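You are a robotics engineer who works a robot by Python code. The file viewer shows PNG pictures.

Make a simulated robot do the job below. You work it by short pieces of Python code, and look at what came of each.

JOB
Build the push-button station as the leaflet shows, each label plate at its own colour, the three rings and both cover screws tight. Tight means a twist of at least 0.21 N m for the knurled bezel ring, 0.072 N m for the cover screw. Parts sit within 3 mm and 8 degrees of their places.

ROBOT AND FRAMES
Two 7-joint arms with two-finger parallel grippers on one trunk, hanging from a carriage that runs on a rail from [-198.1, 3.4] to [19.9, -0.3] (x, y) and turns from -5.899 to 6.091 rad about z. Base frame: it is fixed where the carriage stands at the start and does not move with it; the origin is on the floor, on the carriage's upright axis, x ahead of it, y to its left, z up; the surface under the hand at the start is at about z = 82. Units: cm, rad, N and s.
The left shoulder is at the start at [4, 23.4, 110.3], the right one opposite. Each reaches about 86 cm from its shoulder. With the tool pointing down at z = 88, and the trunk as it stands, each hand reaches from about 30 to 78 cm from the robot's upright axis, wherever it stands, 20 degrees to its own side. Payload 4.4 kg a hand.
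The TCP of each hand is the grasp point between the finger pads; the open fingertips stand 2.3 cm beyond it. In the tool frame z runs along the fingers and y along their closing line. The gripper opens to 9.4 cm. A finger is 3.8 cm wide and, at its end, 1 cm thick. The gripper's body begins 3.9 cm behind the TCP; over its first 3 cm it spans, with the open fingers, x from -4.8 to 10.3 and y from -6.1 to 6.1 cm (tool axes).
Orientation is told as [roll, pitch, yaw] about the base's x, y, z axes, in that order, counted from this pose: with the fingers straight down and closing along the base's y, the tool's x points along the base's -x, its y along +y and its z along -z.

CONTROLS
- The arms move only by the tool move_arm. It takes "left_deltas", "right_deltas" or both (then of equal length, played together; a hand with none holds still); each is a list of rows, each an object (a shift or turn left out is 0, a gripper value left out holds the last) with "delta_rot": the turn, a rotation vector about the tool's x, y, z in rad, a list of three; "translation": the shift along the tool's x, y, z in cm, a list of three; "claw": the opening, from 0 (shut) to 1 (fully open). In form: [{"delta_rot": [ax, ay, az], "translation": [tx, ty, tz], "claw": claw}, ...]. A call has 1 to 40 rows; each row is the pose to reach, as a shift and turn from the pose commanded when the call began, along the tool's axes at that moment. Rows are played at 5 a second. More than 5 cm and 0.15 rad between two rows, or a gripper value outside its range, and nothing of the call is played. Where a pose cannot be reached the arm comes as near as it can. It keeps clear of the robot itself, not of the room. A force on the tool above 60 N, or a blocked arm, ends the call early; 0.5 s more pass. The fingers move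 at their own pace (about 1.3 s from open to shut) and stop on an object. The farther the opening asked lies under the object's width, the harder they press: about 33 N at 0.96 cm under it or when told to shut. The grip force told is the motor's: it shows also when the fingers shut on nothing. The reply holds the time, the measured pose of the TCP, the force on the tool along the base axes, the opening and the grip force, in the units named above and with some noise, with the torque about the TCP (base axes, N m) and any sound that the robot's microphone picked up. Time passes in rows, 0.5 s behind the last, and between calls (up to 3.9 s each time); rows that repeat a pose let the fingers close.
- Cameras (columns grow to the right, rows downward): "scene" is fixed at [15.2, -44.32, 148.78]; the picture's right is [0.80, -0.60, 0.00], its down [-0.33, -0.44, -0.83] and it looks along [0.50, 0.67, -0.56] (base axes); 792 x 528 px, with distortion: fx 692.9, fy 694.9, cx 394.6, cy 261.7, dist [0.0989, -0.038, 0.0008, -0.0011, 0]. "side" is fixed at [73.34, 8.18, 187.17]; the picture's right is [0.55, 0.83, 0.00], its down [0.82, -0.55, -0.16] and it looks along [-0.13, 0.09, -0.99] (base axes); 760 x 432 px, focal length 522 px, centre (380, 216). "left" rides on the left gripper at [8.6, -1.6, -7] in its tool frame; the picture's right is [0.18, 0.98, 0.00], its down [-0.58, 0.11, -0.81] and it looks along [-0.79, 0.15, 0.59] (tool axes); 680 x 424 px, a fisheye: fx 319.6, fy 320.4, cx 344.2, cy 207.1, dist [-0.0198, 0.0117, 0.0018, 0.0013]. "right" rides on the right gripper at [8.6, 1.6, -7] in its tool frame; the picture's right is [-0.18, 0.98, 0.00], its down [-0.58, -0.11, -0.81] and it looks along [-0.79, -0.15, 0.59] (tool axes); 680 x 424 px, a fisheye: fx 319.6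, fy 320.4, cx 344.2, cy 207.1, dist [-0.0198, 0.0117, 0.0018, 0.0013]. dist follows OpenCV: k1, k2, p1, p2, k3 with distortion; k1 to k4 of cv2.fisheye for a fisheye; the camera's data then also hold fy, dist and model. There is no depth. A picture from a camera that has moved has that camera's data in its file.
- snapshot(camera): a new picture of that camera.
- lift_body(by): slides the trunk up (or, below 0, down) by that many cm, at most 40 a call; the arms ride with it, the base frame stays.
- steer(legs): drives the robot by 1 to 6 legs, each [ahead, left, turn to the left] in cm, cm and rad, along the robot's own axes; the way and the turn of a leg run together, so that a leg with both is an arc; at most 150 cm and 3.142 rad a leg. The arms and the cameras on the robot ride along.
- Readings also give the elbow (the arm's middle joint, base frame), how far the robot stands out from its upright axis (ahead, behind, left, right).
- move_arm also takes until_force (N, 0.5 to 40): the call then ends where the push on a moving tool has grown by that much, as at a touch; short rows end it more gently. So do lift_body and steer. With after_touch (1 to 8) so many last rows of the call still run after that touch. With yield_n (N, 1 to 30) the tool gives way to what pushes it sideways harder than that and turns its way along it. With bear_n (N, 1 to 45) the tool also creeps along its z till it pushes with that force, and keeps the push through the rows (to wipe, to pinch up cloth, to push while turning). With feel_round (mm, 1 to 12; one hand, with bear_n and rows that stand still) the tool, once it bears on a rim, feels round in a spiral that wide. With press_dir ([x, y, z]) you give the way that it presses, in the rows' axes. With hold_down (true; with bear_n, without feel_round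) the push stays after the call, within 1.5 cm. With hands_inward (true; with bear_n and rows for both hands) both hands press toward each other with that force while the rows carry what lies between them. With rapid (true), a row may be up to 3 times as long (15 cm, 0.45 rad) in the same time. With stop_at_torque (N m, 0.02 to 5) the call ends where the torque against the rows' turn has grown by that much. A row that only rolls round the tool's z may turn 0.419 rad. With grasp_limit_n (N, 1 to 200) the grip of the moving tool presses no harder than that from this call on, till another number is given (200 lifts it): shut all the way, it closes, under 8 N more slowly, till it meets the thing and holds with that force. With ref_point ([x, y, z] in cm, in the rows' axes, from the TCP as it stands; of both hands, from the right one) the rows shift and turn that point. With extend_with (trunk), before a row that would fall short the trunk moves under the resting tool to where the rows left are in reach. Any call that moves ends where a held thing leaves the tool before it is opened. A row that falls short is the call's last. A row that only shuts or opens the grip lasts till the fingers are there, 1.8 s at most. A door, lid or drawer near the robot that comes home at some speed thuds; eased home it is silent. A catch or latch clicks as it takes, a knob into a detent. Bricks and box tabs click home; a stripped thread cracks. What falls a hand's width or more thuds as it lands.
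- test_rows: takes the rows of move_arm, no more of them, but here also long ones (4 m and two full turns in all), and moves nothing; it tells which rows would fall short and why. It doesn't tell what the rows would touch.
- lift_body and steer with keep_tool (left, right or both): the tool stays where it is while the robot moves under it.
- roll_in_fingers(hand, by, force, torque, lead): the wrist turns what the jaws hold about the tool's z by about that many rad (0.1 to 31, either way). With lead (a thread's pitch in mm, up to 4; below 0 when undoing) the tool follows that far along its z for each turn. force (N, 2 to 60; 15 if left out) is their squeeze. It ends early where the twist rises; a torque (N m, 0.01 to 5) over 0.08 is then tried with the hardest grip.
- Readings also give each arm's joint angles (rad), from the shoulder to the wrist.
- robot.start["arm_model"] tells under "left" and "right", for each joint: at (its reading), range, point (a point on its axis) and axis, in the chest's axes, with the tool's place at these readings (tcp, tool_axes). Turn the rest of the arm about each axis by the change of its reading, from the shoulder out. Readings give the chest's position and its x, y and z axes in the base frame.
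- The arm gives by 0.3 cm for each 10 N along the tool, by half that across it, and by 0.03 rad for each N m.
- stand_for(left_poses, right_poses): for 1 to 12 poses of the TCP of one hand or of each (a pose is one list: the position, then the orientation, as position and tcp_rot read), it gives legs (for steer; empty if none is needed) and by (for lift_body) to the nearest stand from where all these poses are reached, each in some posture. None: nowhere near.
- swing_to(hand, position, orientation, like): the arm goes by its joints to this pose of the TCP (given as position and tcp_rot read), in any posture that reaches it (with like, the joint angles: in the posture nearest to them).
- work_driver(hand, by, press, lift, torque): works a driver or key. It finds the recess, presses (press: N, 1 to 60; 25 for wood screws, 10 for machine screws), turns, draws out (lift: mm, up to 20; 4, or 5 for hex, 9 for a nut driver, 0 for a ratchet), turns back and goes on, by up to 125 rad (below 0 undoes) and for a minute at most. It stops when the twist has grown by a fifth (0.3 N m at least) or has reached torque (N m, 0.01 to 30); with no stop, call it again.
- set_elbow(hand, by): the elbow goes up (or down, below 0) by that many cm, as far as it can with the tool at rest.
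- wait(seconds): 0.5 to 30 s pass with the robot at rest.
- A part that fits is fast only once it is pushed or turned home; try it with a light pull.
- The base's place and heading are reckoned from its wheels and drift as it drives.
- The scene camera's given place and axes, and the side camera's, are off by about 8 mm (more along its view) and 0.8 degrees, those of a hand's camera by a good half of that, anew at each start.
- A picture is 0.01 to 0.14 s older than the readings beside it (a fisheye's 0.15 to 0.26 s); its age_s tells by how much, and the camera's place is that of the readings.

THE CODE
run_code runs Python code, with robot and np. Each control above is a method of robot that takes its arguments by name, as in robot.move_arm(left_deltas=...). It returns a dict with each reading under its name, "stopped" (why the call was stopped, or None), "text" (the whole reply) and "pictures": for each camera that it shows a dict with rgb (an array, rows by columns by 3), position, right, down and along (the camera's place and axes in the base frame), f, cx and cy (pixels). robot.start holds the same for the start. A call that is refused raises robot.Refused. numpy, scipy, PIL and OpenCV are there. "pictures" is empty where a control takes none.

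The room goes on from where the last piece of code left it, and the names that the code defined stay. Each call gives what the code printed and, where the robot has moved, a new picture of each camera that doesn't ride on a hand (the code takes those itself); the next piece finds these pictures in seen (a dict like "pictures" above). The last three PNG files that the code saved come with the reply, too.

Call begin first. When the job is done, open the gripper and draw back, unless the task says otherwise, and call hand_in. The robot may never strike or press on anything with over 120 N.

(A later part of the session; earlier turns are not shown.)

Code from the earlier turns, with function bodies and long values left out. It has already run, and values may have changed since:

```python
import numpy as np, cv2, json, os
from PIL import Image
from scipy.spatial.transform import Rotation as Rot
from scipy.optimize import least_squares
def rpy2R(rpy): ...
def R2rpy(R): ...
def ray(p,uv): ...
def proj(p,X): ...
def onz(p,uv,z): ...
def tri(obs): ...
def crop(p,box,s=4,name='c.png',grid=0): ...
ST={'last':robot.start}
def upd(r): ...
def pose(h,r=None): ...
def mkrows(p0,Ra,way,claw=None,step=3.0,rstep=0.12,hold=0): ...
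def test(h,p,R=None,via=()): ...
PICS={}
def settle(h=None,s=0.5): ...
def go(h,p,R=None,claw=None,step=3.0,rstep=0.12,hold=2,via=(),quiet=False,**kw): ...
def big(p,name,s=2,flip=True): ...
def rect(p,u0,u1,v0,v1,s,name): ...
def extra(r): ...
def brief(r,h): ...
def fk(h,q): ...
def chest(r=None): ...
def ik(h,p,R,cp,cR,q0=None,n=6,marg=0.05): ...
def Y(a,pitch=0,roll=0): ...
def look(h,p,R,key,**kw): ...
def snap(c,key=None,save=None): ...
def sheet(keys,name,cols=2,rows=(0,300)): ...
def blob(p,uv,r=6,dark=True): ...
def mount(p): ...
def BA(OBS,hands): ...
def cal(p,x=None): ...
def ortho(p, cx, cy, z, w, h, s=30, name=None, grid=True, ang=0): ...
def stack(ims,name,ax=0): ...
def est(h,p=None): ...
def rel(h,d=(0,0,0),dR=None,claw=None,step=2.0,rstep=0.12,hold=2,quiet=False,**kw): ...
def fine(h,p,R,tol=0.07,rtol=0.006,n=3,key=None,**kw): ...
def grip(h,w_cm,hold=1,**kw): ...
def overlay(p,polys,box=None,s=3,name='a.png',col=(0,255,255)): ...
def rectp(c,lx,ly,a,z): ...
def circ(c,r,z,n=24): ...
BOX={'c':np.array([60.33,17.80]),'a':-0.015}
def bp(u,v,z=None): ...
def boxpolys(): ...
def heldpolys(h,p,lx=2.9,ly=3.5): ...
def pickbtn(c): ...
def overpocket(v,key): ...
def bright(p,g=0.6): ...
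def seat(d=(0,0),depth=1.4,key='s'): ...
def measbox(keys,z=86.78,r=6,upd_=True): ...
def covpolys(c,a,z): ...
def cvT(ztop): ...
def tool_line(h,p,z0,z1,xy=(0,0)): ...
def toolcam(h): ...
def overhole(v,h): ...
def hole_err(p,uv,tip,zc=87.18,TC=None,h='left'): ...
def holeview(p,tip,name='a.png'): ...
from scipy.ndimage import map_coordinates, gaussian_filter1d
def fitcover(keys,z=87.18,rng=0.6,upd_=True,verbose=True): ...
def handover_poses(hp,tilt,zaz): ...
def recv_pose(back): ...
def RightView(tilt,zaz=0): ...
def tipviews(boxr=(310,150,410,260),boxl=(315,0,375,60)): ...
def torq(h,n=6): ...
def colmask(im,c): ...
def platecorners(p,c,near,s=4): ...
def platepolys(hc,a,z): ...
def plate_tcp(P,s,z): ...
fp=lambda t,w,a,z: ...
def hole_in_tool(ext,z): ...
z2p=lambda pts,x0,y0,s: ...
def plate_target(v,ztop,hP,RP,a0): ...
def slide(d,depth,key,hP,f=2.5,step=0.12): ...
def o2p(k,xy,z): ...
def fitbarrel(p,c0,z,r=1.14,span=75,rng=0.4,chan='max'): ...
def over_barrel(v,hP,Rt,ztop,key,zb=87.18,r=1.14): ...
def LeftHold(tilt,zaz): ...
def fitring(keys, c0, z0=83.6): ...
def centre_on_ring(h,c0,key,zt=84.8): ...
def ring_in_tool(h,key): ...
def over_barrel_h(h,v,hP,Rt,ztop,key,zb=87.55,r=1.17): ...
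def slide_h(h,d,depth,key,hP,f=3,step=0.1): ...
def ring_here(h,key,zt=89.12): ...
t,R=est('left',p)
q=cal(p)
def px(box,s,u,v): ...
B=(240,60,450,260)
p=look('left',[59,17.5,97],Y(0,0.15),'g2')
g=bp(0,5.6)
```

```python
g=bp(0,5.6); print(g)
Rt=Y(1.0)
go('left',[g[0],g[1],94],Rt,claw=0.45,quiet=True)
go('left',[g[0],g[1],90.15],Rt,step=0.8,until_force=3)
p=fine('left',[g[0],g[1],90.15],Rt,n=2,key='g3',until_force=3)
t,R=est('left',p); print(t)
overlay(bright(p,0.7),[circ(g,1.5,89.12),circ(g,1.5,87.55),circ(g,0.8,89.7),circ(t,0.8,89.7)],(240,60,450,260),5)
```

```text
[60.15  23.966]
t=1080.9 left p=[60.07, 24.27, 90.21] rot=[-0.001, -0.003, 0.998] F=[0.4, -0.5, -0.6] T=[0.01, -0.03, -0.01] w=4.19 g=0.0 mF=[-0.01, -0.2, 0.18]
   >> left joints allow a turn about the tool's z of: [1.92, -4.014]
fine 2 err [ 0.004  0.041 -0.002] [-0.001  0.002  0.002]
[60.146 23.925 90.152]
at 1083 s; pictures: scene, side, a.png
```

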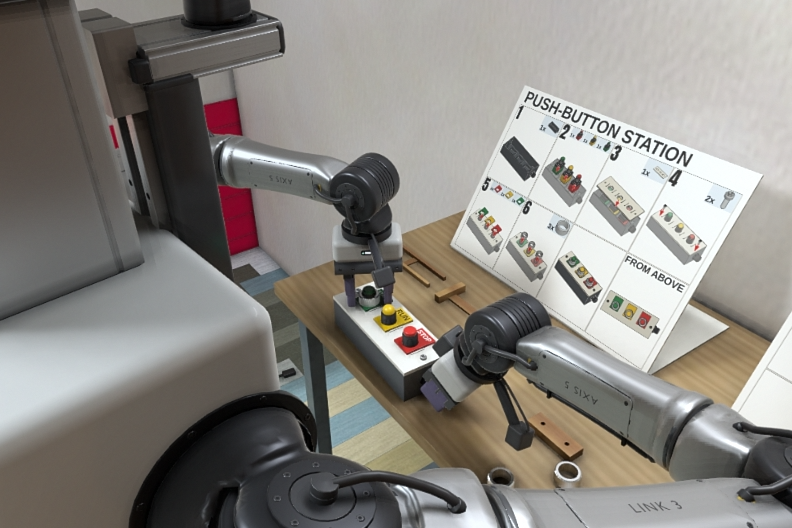

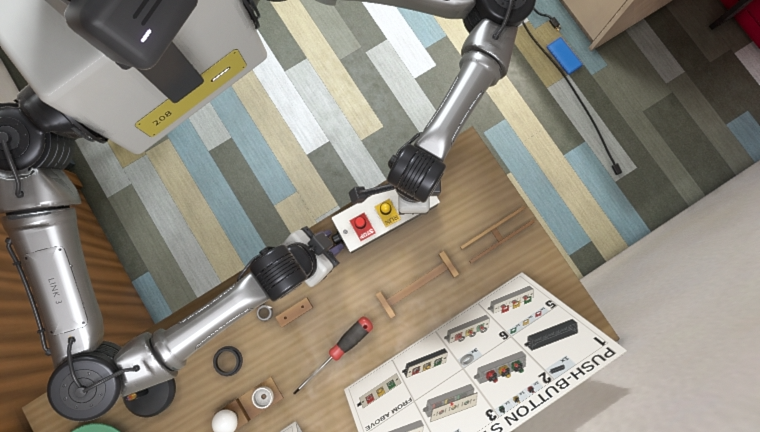

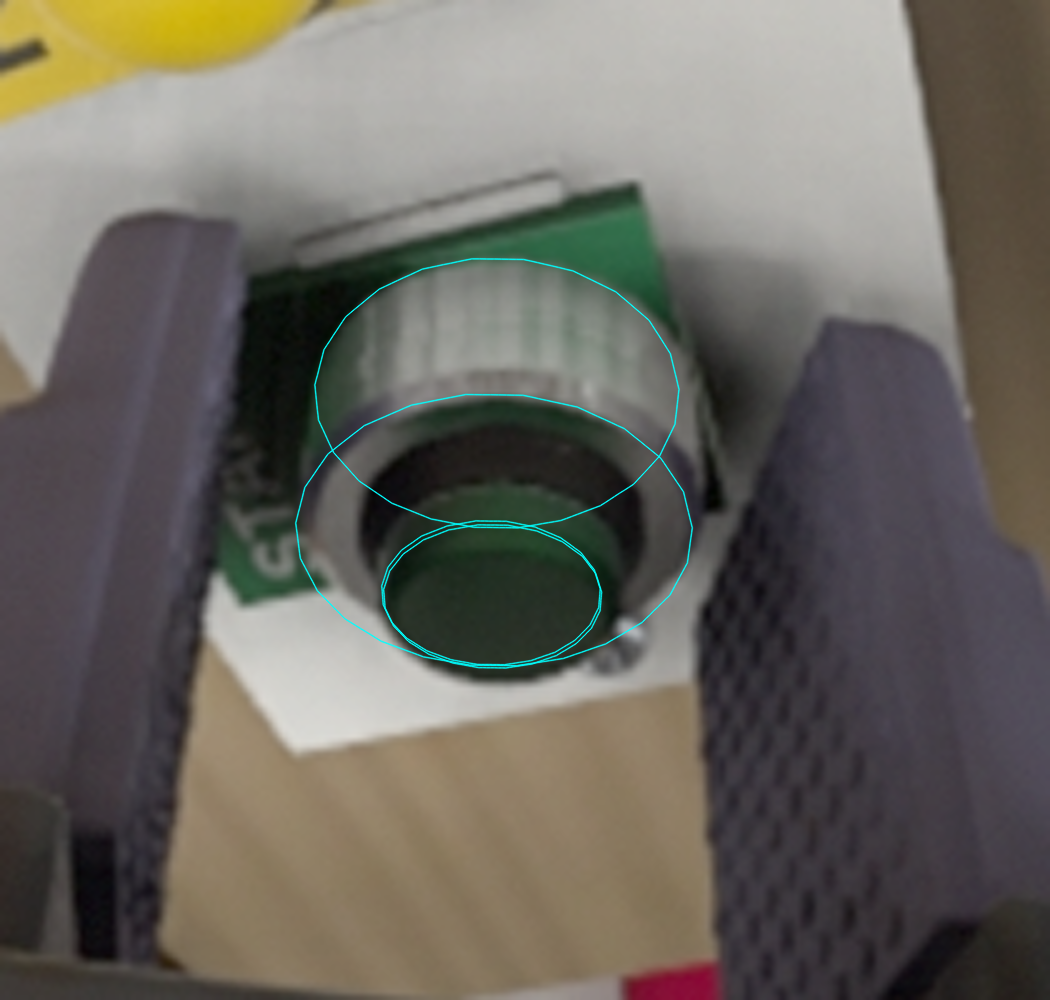

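```python
T0,F0=torq('left',4); print('free',T0,F0)
grip('left',0,hold=2,grasp_limit_n=30)
T1,F1=torq('left',4); print('gripped',T1,F1)
def turnstep(h,a,n=3):
    r=upd(robot.move_arm(**{h+'_deltas':[{'delta_rot':[0,0,a]}]*2}))
    T,F=torq(h,n); o='right' if h=='left' else 'left'
    print('yaw',ST['last'][h+'_tcp_rot'][2],'T',T.round(3),'F',F.round(1),'other F',ST['last'][o+'_mean force'],'w',ST['last'][h+'_gripper_width'],r['stopped'], [l for l in r['text'].split('\n') if 'sound' in l.lower() or 'heard' in l.lower()])
    return T
for i in range(6):
    T=turnstep('left',0.04)
    if T[2]-T0[2]>0.3: break
p=snap('left','g4'); overlay(bright(p,0.7),[],(240,60,450,260),5)
```

```text
free [0.02  0.003 0.005] [ 0.21  -0.023  0.025]
t=1086.1 left p=[60.17, 23.94, 90.15] rot=[-0.002, -0.002, 0.998] F=[0.0, 0.5, 0.4] T=[-0.02, 0.01, 0.0] w=2.97 g=32.9 mF=[-0.01, 0.36, 0.09]
   >> left joints allow a turn about the tool's z of: [1.92, -4.014]
gripped [ 0.015 -0.005 -0.013] [-0.098  0.215  0.14 ]
yaw 0.957 T [-0.02  -0.017  0.093] F [ 1.2 -0.1  0.2] other F [-1.6, -0.13, 0.02] w 2.97 None []
yaw 0.924 T [-0.007  0.003  0.14 ] F [ 1.9  1.9 -0. ] other F [-1.34, -1.14, 0.32] w 2.97 None []
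yaw 0.879 T [0.   0.   0.13] F [0.3 0.2 0.1] other F [-0.47, -0.04, 0.58] w 2.97 None []
yaw 0.837 T [-0.013  0.     0.103] F [ 0.5 -0.2 -0.1] other F [-1.08, -0.3, 0.13] w 2.97 None []
yaw 0.801 T [-0.007 -0.013  0.153] F [1.1 0.2 0.1] other F [-1.06, -0.29, 0.31] w 2.97 None []
yaw 0.762 T [ 0.017 -0.023  0.17 ] F [ 1.1  0.2 -0. ] other F [-1.28, -0.22, 0.01] w 2.97 None []
at 1100 s; pictures: scene, side, a.png
```

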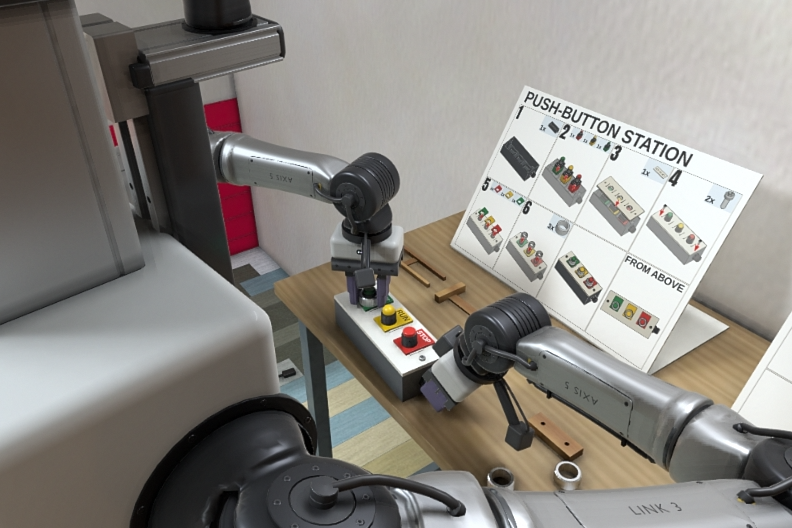

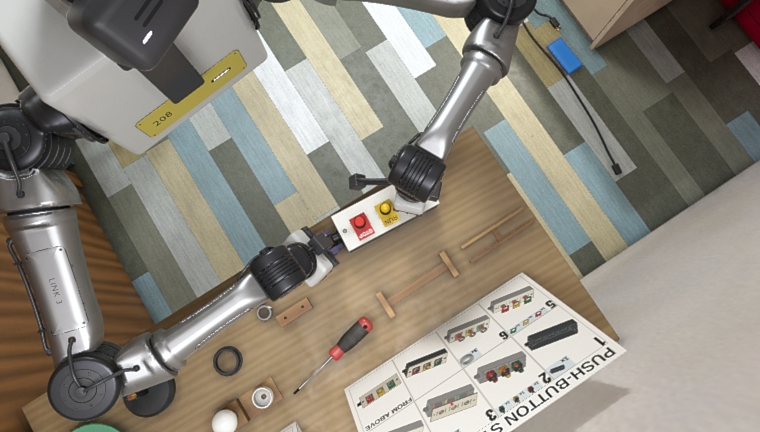

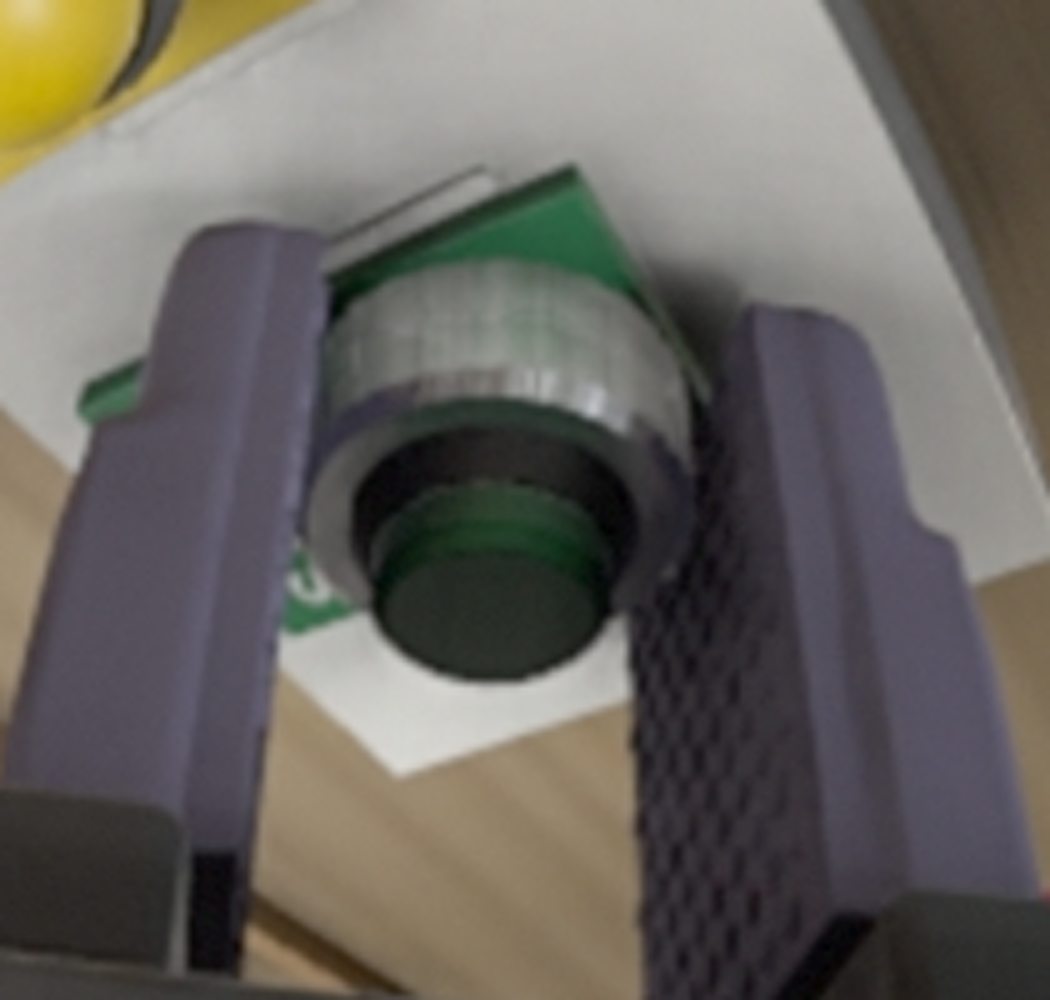

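```python
for i in range(12):
    T=turnstep('left',0.05)
    if T[2]>0.32: break
p=snap('left','g4'); overlay(bright(p,0.7),[],(240,60,450,260),5)
snap('right','r1','b.png')
```

```text
yaw 0.713 T [ 0.037 -0.013  0.18 ] F [1.7 1.3 0.2] other F [-0.84, -0.75, 0.19] w 2.97 None []
yaw 0.668 T [-0.01  -0.017  0.223] F [ 1.8  0.5 -0. ] other F [-1.8, -0.53, 0.4] w 2.97 None []
yaw 0.613 T [ 0.023 -0.01   0.18 ] F [ 2.  -1.2  0. ] other F [-1.79, 0.61, 0.31] w 2.97 None []
yaw 0.566 T [0.01  0.01  0.203] F [ 1.1 -0.2  0. ] other F [-1.23, -0.08, 0.04] w 2.97 None []
yaw 0.519 T [-0.    -0.01   0.247] F [ 2.3 -1.  -0.1] other F [-1.34, 0.26, 0.14] w 2.97 None []
yaw 0.459 T [0.007 0.033 0.203] F [1.2 0.  0. ] other F [-1.91, 0.2, 0.71] w 2.97 None []
yaw 0.413 T [ 0.003 -0.007  0.227] F [ 1.5 -0.2 -0. ] other F [-1.61, 0.26, 0.16] w 2.97 None []
yaw 0.367 T [ 0.057 -0.017  0.237] F [ 1.9  2.  -0.1] other F [-1.69, -0.89, -0.16] w 2.98 None []
yaw 0.316 T [-0.02  -0.027  0.217] F [ 1.  -0.5  0.3] other F [-1.95, -0.03, 0.58] w 2.96 None []
yaw 0.264 T [ 0.063 -0.003  0.203] F [ 1.8 -0.   0. ] other F [-2.04, 0.19, 0.25] w 2.96 None []
yaw 0.216 T [-0.02 -0.06  0.16] F [ 1.8 -1.3  0.1] other F [-1.39, 0.32, 0.32] w 2.96 None []
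yaw 0.163 T [-0.023 -0.017  0.173] F [ 0.2 -0.2  2.8] other F [-1.41, -0.51, 0.42] w 2.97 None []
at 1125 s; pictures: scene, side, a.png, b.png
```

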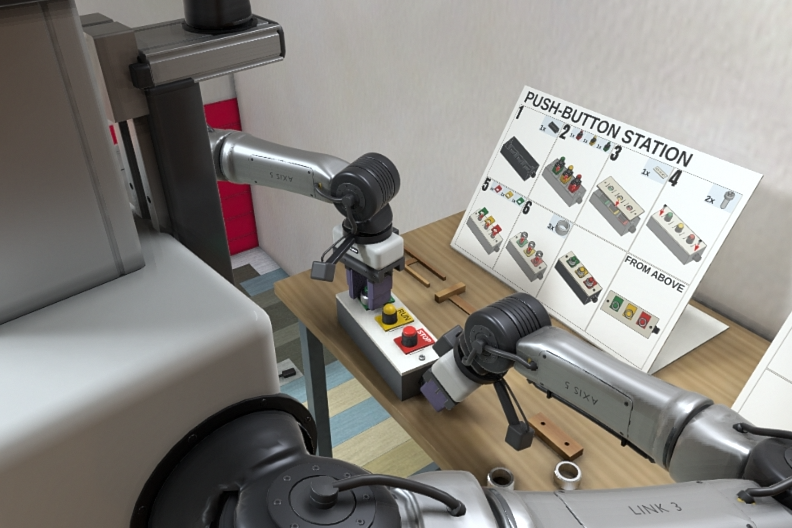

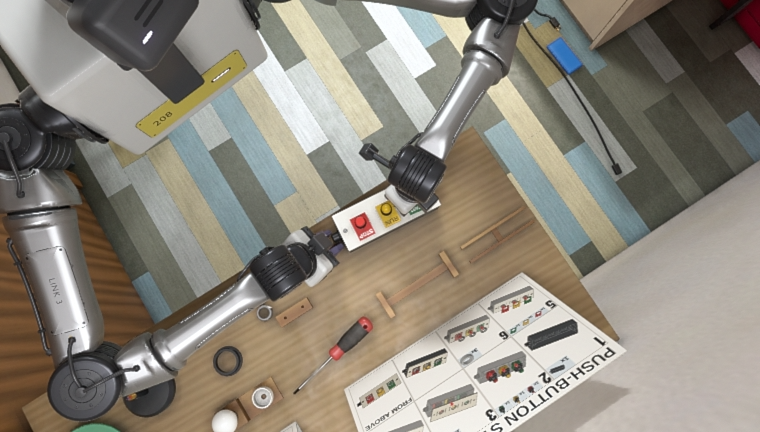

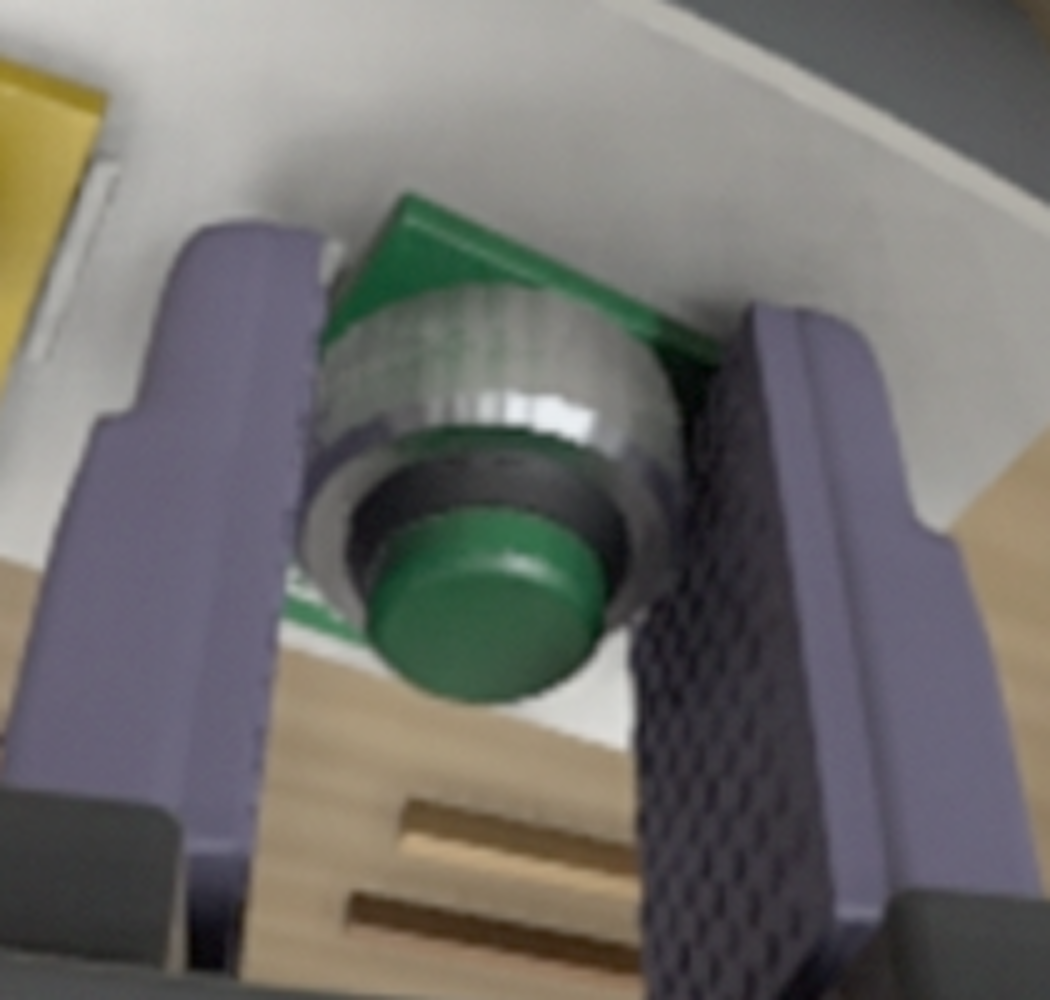

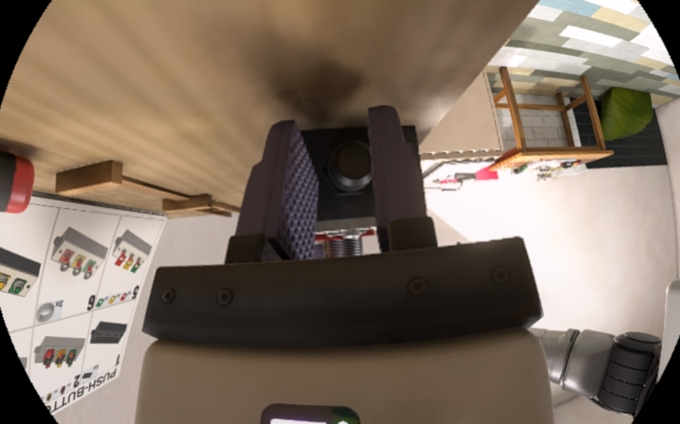

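```python
print(est('left',PICS['g4'])[0], PICS['g4']['tool'][0])
print(robot.wait(seconds=1)['text'])
ims=[crop(PICS[k],(290,95,395,205),6,None) for k in ('g3','g4')]
Image.fromarray(np.concatenate(ims,1)).save('a.png')
```

```text
[60.245 23.921 90.234] [60.27 23.9  90.24]
t: 1125.6
left_position: [60.27, 23.9, 90.23]
left_tcp_rot: [0.002, -0.003, 0.163]
left_wrist_force: [-0.4, 0.0, 2.8]
left_mean force: [-0.05, 0.02, 2.68]
left_ft_torque: [-0.02, 0.01, 0.15]
left_gripper_width: 2.97
left_grasp_force: 33.3
left_joint angles: [1.335, 0.85, -1.459, 2.094, -1.74, 1.592, -1.847]
left_elbow: [43.61, 52.34, 106.36]
right_position: [59.14, 4.62, 85.83]
right_tcp_rot: [-0.003, -0.549, 1.723]
right_wrist_force: [-0.1, 1.0, -0.6]
right_mean force: [-1.35, -0.28, 0.21]
right_ft_torque: [0.01, 0.01, 0.04]
right_gripper_width: 2.59
right_grasp_force: 0.3
right_joint angles: [1.316, 0.536, -1.653, 2.03, -1.798, 0.934, 3.016]
right_elbow: [58.84, -36.2, 103.66]
trunk travel left (down, up): [-42.2, 34.8]
robot x, y, heading: [18.63, -0.34, 0.101]
stands out: [49.0, 9.4, 56.5, 46.4]
chest position: [18.5, -0.34, 112.16]
chest axes: [[0.9948, 0.1019, 0.0], [-0.1019, 0.9948, 0.0], [0.0, 0.0, 1.0]]
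at 1126 s; pictures: scene, side, a.png
```

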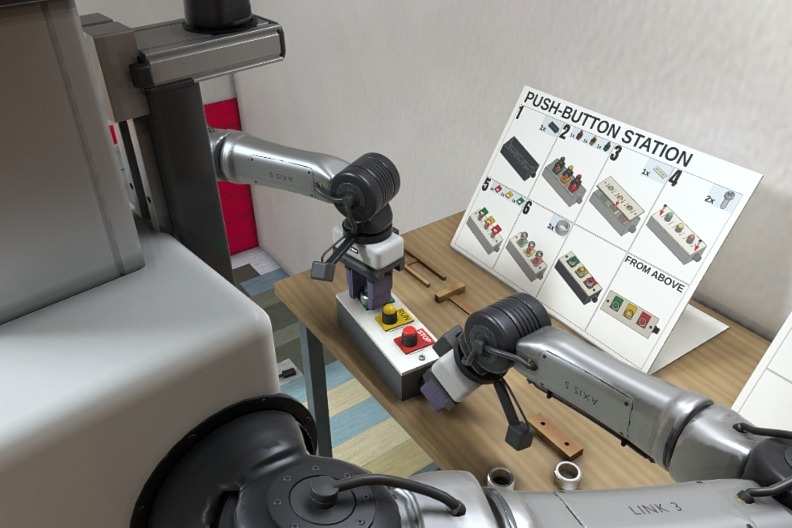

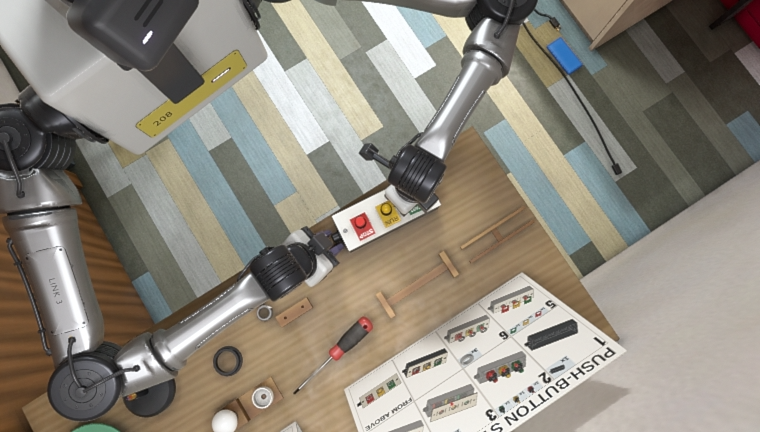

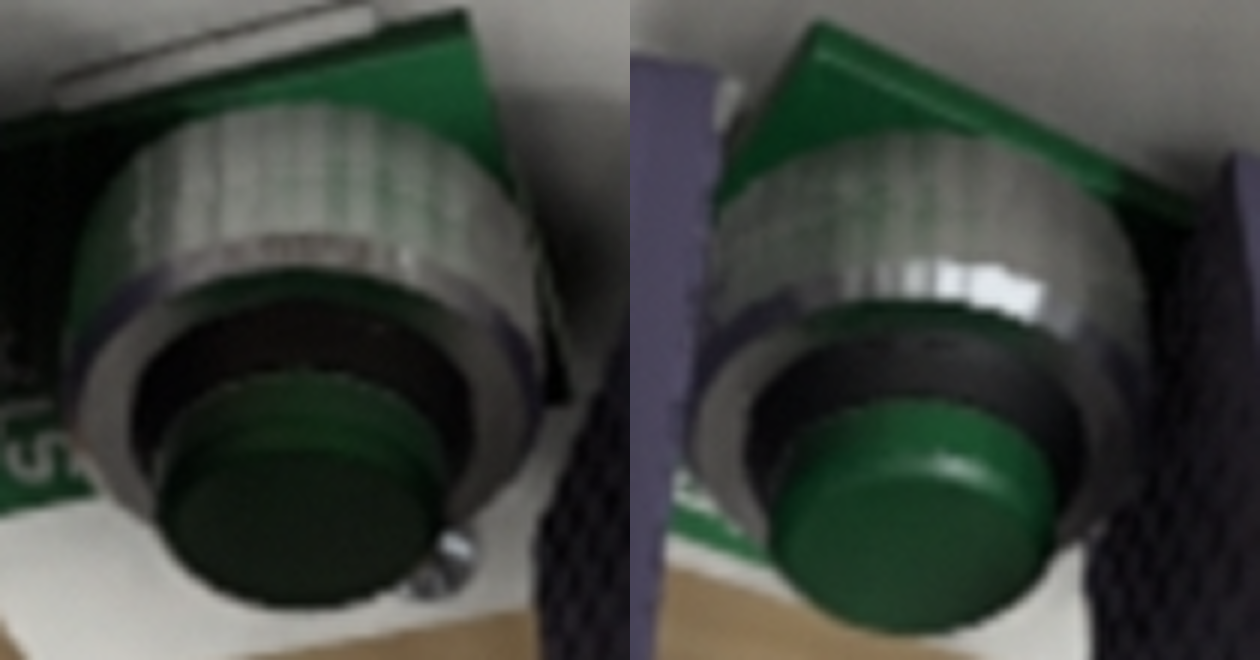

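```python
grip('left',4.2,hold=1)
p=snap('left','g5'); t,R=est('left',p)
overlay(bright(p,0.7),[circ(t,1.5,89.12),circ(t,1.5,87.55),circ(t,0.82,89.8)],(270,80,420,220),5,'b.png')
go('left',[t[0],t[1],90.15],Y(1.1),rstep=0.14,quiet=True)
p=snap('left','g6'); t2,R=est('left',p); print(t,t2)
overlay(bright(p,0.7),[circ(t2,1.5,89.12),circ(t2,1.5,87.55),circ(t2,0.82,89.8)],(270,80,420,220),5)
print(list(ST['last'].keys()))
```

```text
t=1126.4 left p=[60.22, 23.88, 90.21] rot=[0.002, -0.002, 0.152] F=[0.7, -0.3, 0.0] T=[-0.01, 0.0, 0.0] w=4.15 g=0.0 mF=[0.3, 0.02, 0.25]
   >> left joints allow a turn about the tool's z of: [1.047, -4.887]
[60.232 23.845 90.177] [60.15  23.852 90.073]
['stopped', 'text', 't', 'left_position', 'left_tcp_rot', 'left_wrist_force', 'left_mean force', 'left_ft_torque', 'left_gripper_width', 'left_grasp_force', 'left_joint angles', 'left_elbow', 'right_position', 'right_tcp_rot', 'right_wrist_force', 'right_mean force', 'right_ft_torque', 'right_gripper_width', 'right_grasp_force', 'right_joint angles', 'right_elbow', "left joints allow a turn about the tool's z of", 'trunk travel left (down, up)', 'robot x, y, heading', 'stands out', 'chest position', 'chest axes', 'pictures']
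at 1128 s; pictures: scene, side, b.png, a.png
```

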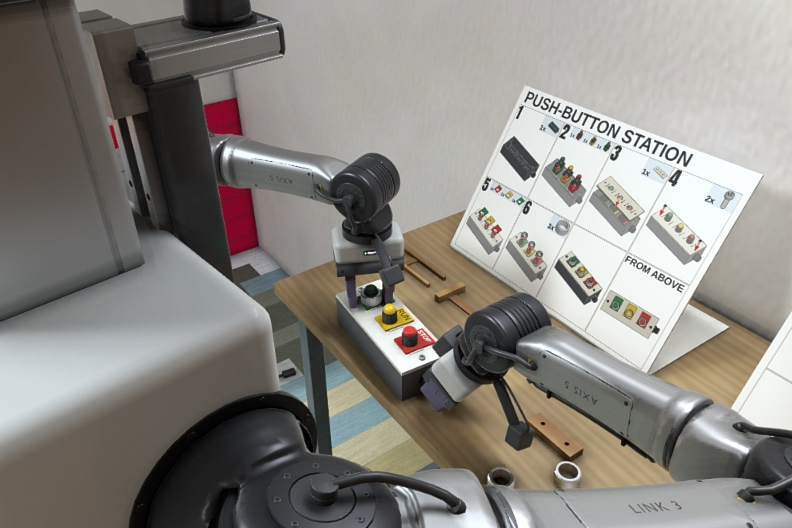

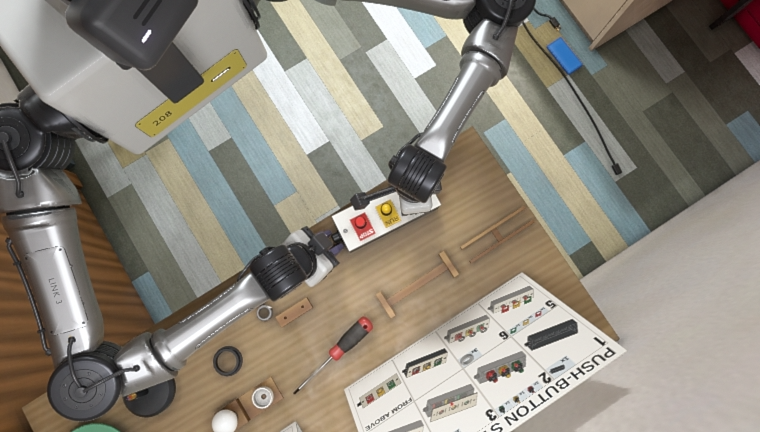

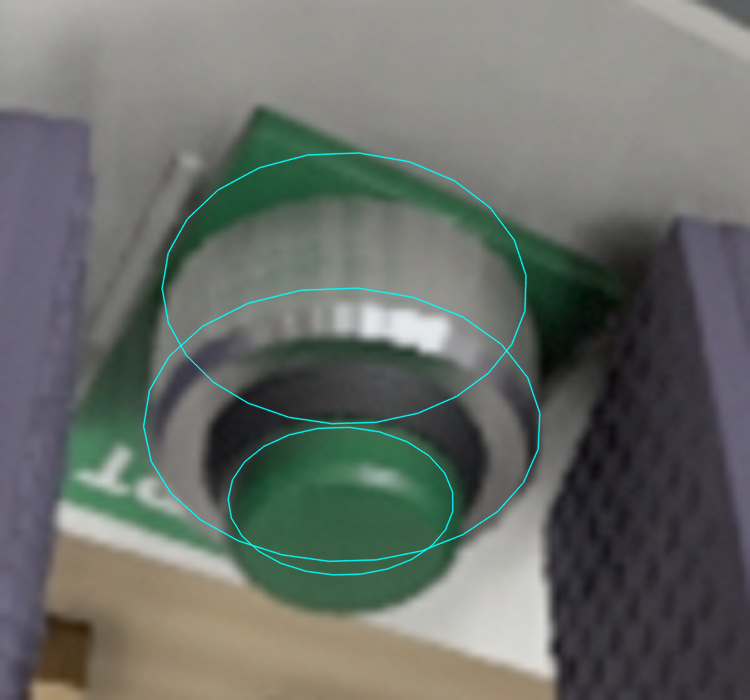

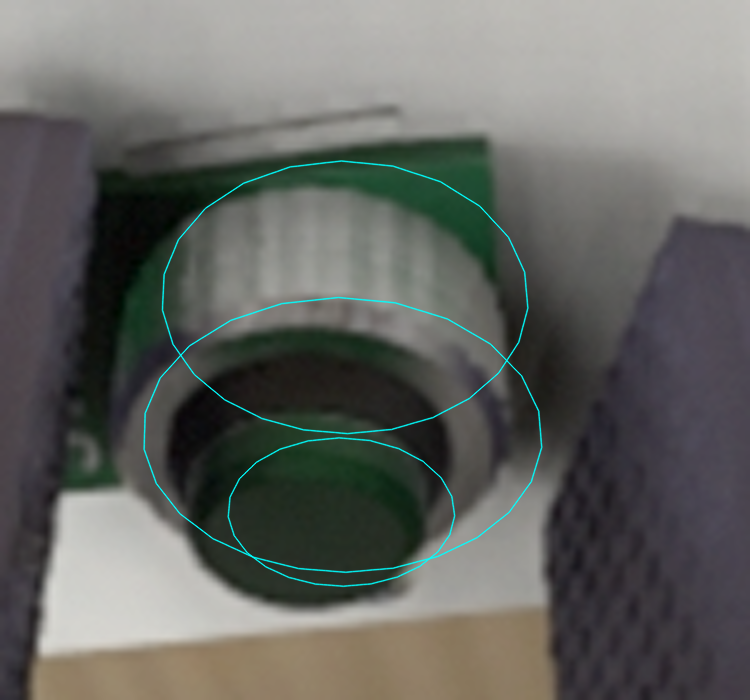

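```python
def fitmounted(p,c0,z=87.55,r=1.5,span=55,rng=0.55):
    q=cal(p); g=p['rgb'].astype(float).min(2); c=np.array(c0[:2],float)
    for it in range(3):
        dv=q['position'][:2]-c; a0=np.arctan2(dv[1],dv[0]); pts=[]
        rg=rng if it==0 else 0.3
        ts=np.arange(r-rg-.08,r+rg+.08,0.01)
        for a in a0+np.radians(np.linspace(-span,span,31)):
            n=np.array([np.cos(a),np.sin(a)]); uv=proj(q,np.c_[c+ts[:,None]*n,np.full(len(ts),z)])
            pr=map_coordinates(g,[uv[:,1],uv[:,0]],order=1); d=-gaussian_filter1d(pr,3,order=1); d[:8]=0; d[-8:]=0; i=d.argmax()
            if pr[i-8]-pr[i+8]>15 and pr[i+8]<90: pts.append(c+ts[i]*n)
        pts=np.array(pts)
        s=least_squares(lambda x:np.linalg.norm(pts-x[:2],axis=1)-r,c,loss='cauchy',f_scale=0.03); c=s.x[:2]
    print('mounted ring',c,len(pts),np.median(np.abs(s.fun)).round(3)); return c
def recentre(h,key,c0=None,z=90.1,n=3,zb=87.55):
    for i in range(n+1):
        p=snap(h,key); t,R=est(h,p); c=fitmounted(p,t if c0 is None else c0,zb); c0=c
        d=np.r_[c-t[:2],z-t[2]]; print('d',d)
        if np.linalg.norm(d)<0.1 or i==n: break
        rel(h,d*0.8,hold=3,quiet=True,until_force=3)
    overlay(bright(p,0.7),[circ(c,1.5,zb+1.57),circ(c,1.5,zb)],(270,80,420,220),5)
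    return c
c=fitmounted(PICS['g5'],(60.6,23.95)); c=fitmounted(PICS['g6'],(60.6,23.95))
c=recentre('left','g7',c)
```

```text
mounted ring [60.63  24.002] 31 0.01
mounted ring [60.472 24.033] 31 0.01
mounted ring [60.474 24.033] 31 0.01
d [0.325 0.181 0.027]
mounted ring [60.5   23.936] 31 0.009
d [0.07  0.06  0.026]
at 1129 s; pictures: scene, side, a.png
```

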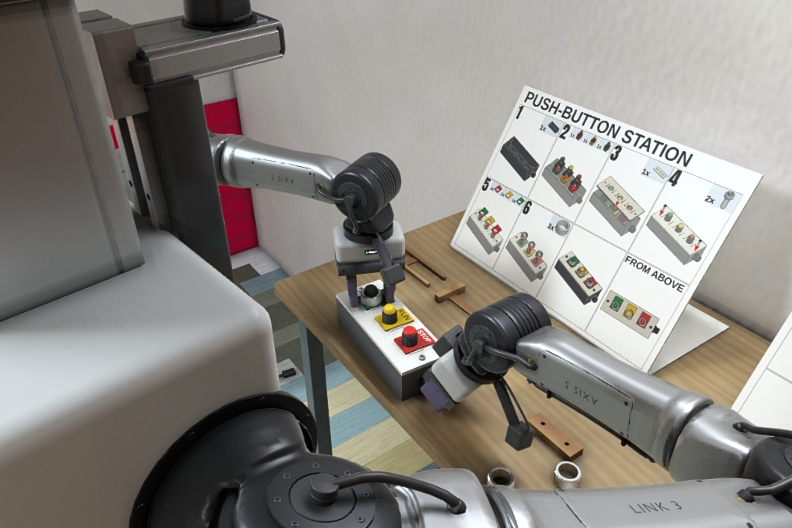

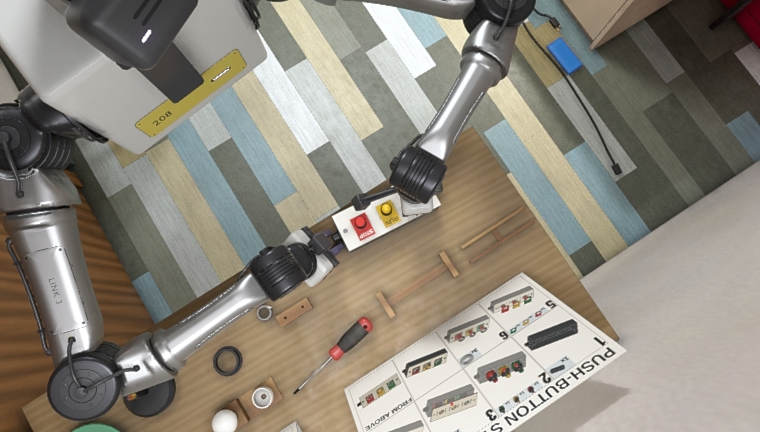

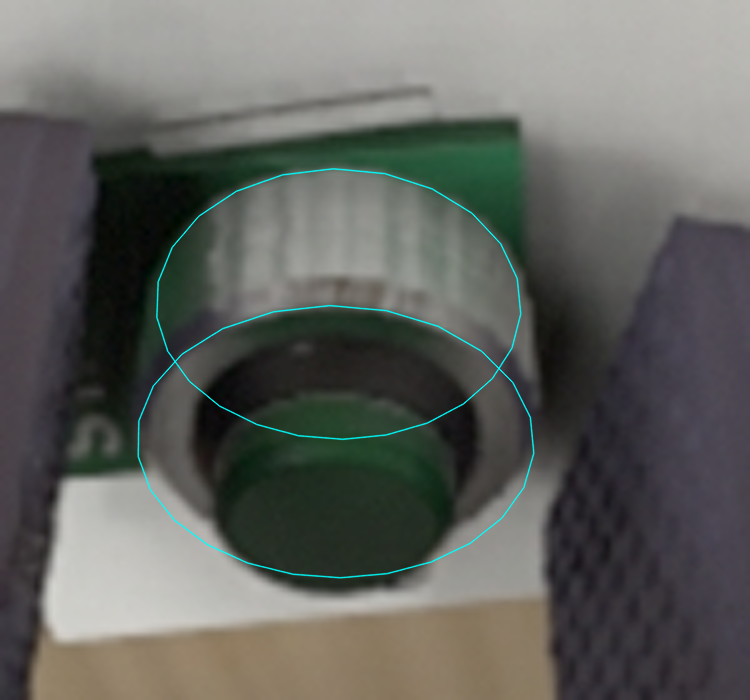

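```python
grip('left',0,hold=2,grasp_limit_n=200)
T1,F1=torq('left',2); print('gripped',T1,F1)
snap('left','g8')
def turn_to(h,tq,amax=0.6,da=0.04):
    rows=[{'delta_rot':[0,0,da*(i+1)]} for i in range(int(round(amax/da)))]
    y0=ST['last'][h+'_tcp_rot'][2]
    r=upd(robot.move_arm(**{h+'_deltas':rows},stop_at_torque=tq)); brief(r,h); print('stopped:',r['stopped'],'turned',y0-r[h+'_tcp_rot'][2])
    T,F=torq(h,4); o='right' if h=='left' else 'left'; print('T',T,'F',F,'other',ST['last'][o+'_mean force']); return r,T
turn_to('left',0.32)
snap('left','g9')
ims=[bright(PICS[k],0.7) for k in ('g8','g9')]
Image.fromarray(np.concatenate([crop(q_,(285,95,395,205),6,None) for q_ in ims],1)).save('a.png')
```

```text
t=1130.7 left p=[60.4, 23.78, 90.01] rot=[0.001, 0.001, 1.104] F=[0.1, 0.2, 0.7] T=[-0.03, -0.05, 0.0] w=2.91 g=32.8 mF=[-0.05, -0.02, 0.16]
   >> left joints allow a turn about the tool's z of: [2.094, -4.014]
gripped [-0.015  0.01   0.02 ] [ 0.185 -0.33   0.145]
t=1133.1 left p=[60.61, 23.93, 90.08] rot=[0.0, 0.004, 1.019] F=[0.8, 0.2, -0.7] T=[-0.04, -0.01, -0.06] w=2.9 g=32.8
   >> left joints allow a turn about the tool's z of: [1.92, -4.014] | stopped in row 3 (left hand): the torque grew by the amount asked; the commanded pose is now the measured one
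stopped: stopped in row 3 (left hand): the torque grew by the amount asked; the commanded pose is now the measured one turned 0.08500000000000019
T [ 0.005  0.005 -0.058] F [ 0.03  -0.147  0.035] other [0.27, -0.02, 0.44]
at 1135 s; pictures: scene, side, a.png
```

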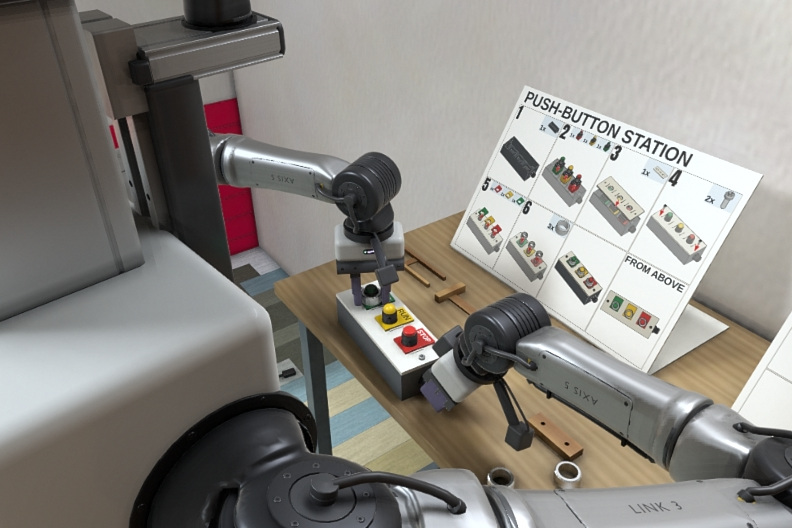

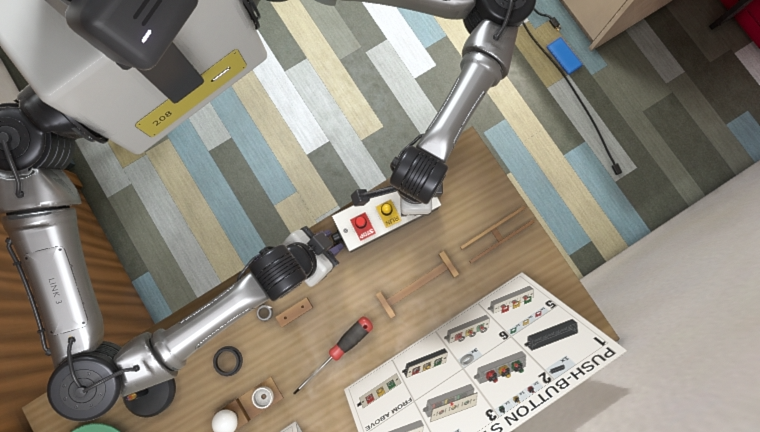

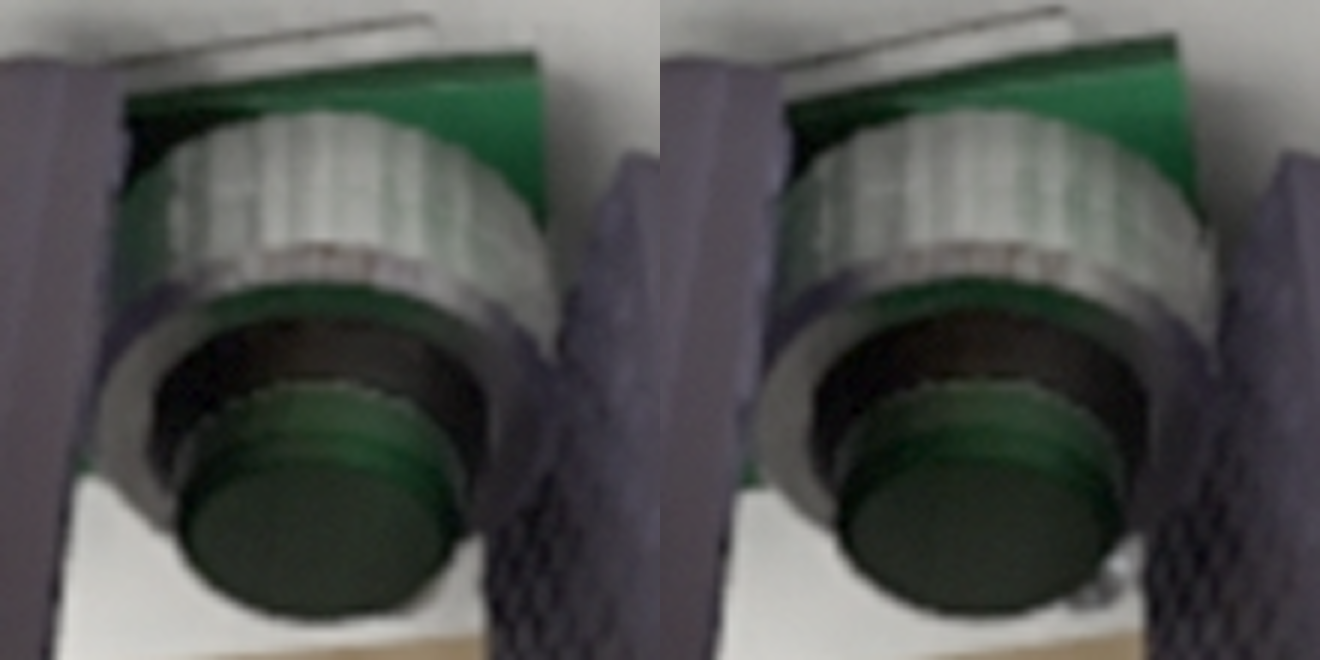

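```python
for i in range(7):
    T=turnstep('left',0.009,3)
    if T[2]>0.3: break
snap('left','g10')
ims=[bright(PICS[k],0.7) for k in ('g9','g10')]
Image.fromarray(np.concatenate([crop(q_,(285,95,395,205),6,None) for q_ in ims],1)).save('a.png')
```

```text
yaw 1.013 T [-0.003  0.007  0.09 ] F [-0.1  0.1  0. ] other F [-0.09, 0.12, -0.18] w 2.9 None []
yaw 1.01 T [-0.003 -0.017  0.133] F [ 0.7  0.  -0.1] other F [-0.58, 0.04, 0.32] w 2.9 None []
yaw 0.999 T [0.01  0.    0.167] F [ 1.2  0.  -0.1] other F [-0.91, -0.56, 0.79] w 2.9 None []
yaw 0.991 T [0.003 0.017 0.163] F [ 1.3  0.1 -0.1] other F [-0.82, -0.47, 1.03] w 2.9 None []
yaw 0.978 T [0.09  0.    0.193] F [ 1.4  0.5 -0.4] other F [-1.57, -0.47, 0.41] w 2.9 None []
yaw 0.972 T [0.033 0.007 0.177] F [ 1.6  2.3 -0. ] other F [-1.23, -1.05, 1.19] w 2.9 None []
yaw 0.96 T [ 0.007 -0.01   0.2  ] F [1.4 1.4 0.1] other F [-1.6, -1.28, 0.24] w 2.9 None []
at 1150 s; pictures: scene, side, a.png
```

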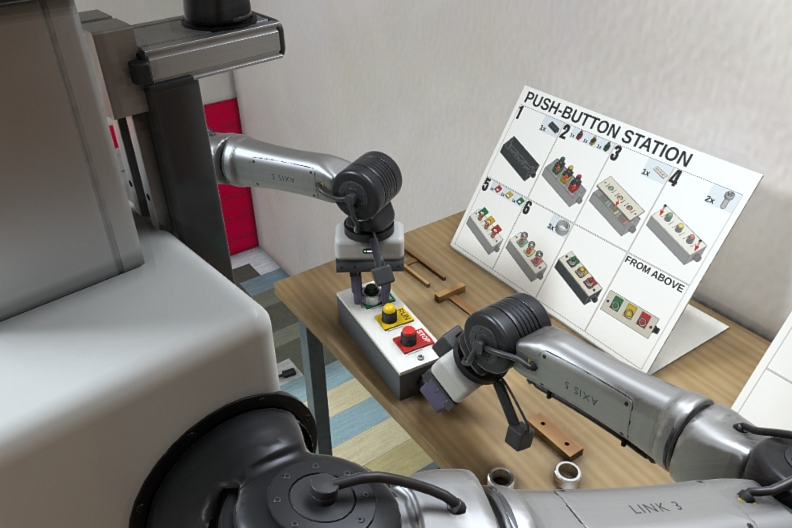

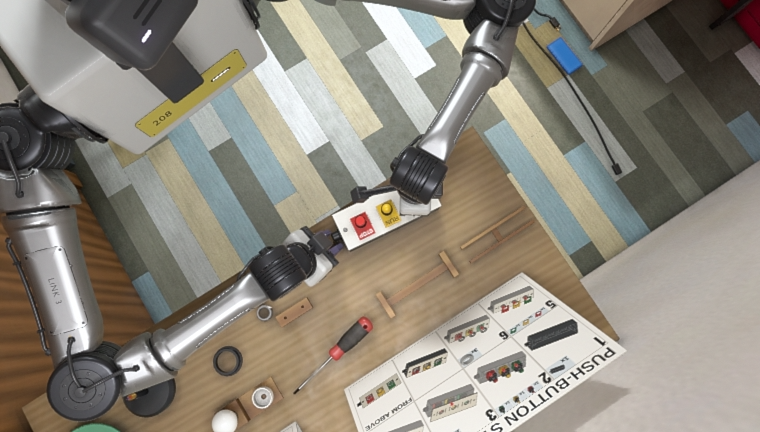

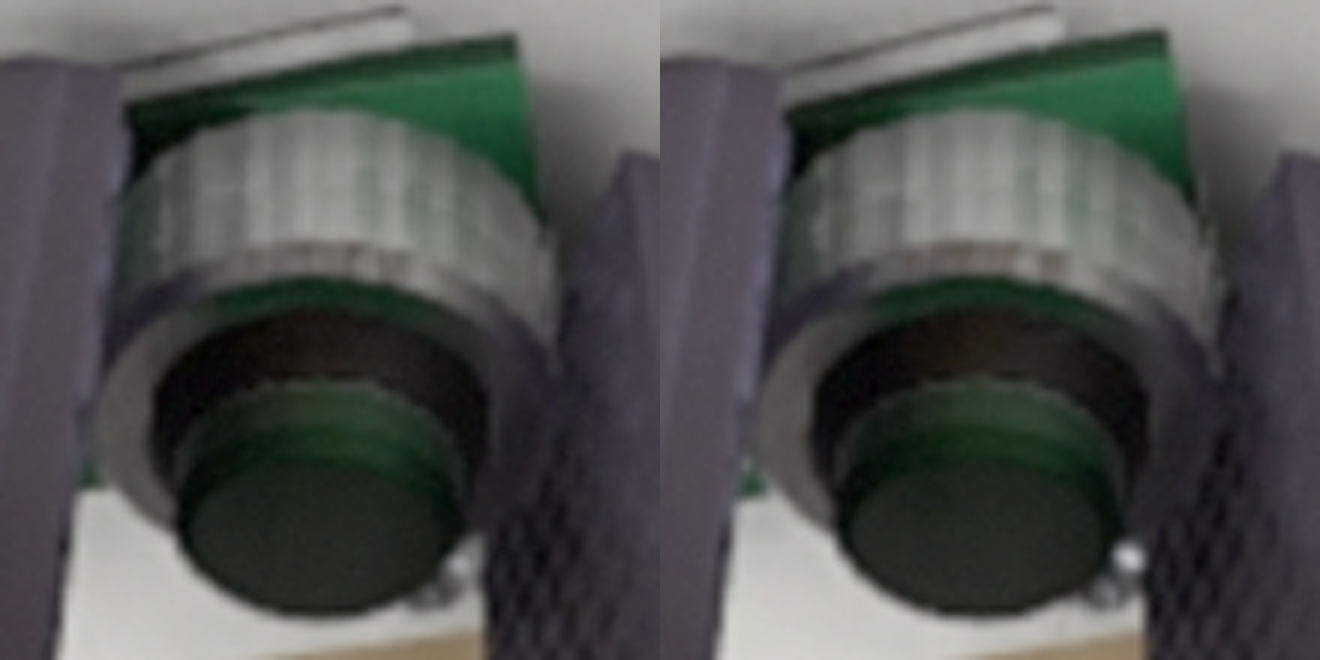

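```python
grip('left',4.4,hold=1)
snap('right','r2','b.png')
rel('left',(0,0,6),step=1.5,quiet=True)
p=look('left',[59.5,15.5,97],Y(0,0.15),'g11',claw=0.9)
fitcover(['g11'],rng=0.9); print(BOX)
crop(bright(p,0.8),(120,0,440,200),4,'a.png');
```

```text
t=1151.6 left p=[60.6, 24.01, 90.15] rot=[0.003, -0.001, 0.96] F=[0.4, -0.5, -0.3] T=[0.01, 0.0, 0.0] w=4.42 g=0.1 mF=[0.16, 0.47, -0.52]
   >> left joints allow a turn about the tool's z of: [1.92, -4.189]
off [59.36 15.87 96.72] [59.5, 15.5, 97]
g11 [59.966 18.613 -0.13   0.076  0.075] 94 0.007
{'c': array([59.966, 18.613]), 'a': np.float64(-0.1303475280828095)}
at 1156 s; pictures: scene, side, b.png, a.png
```

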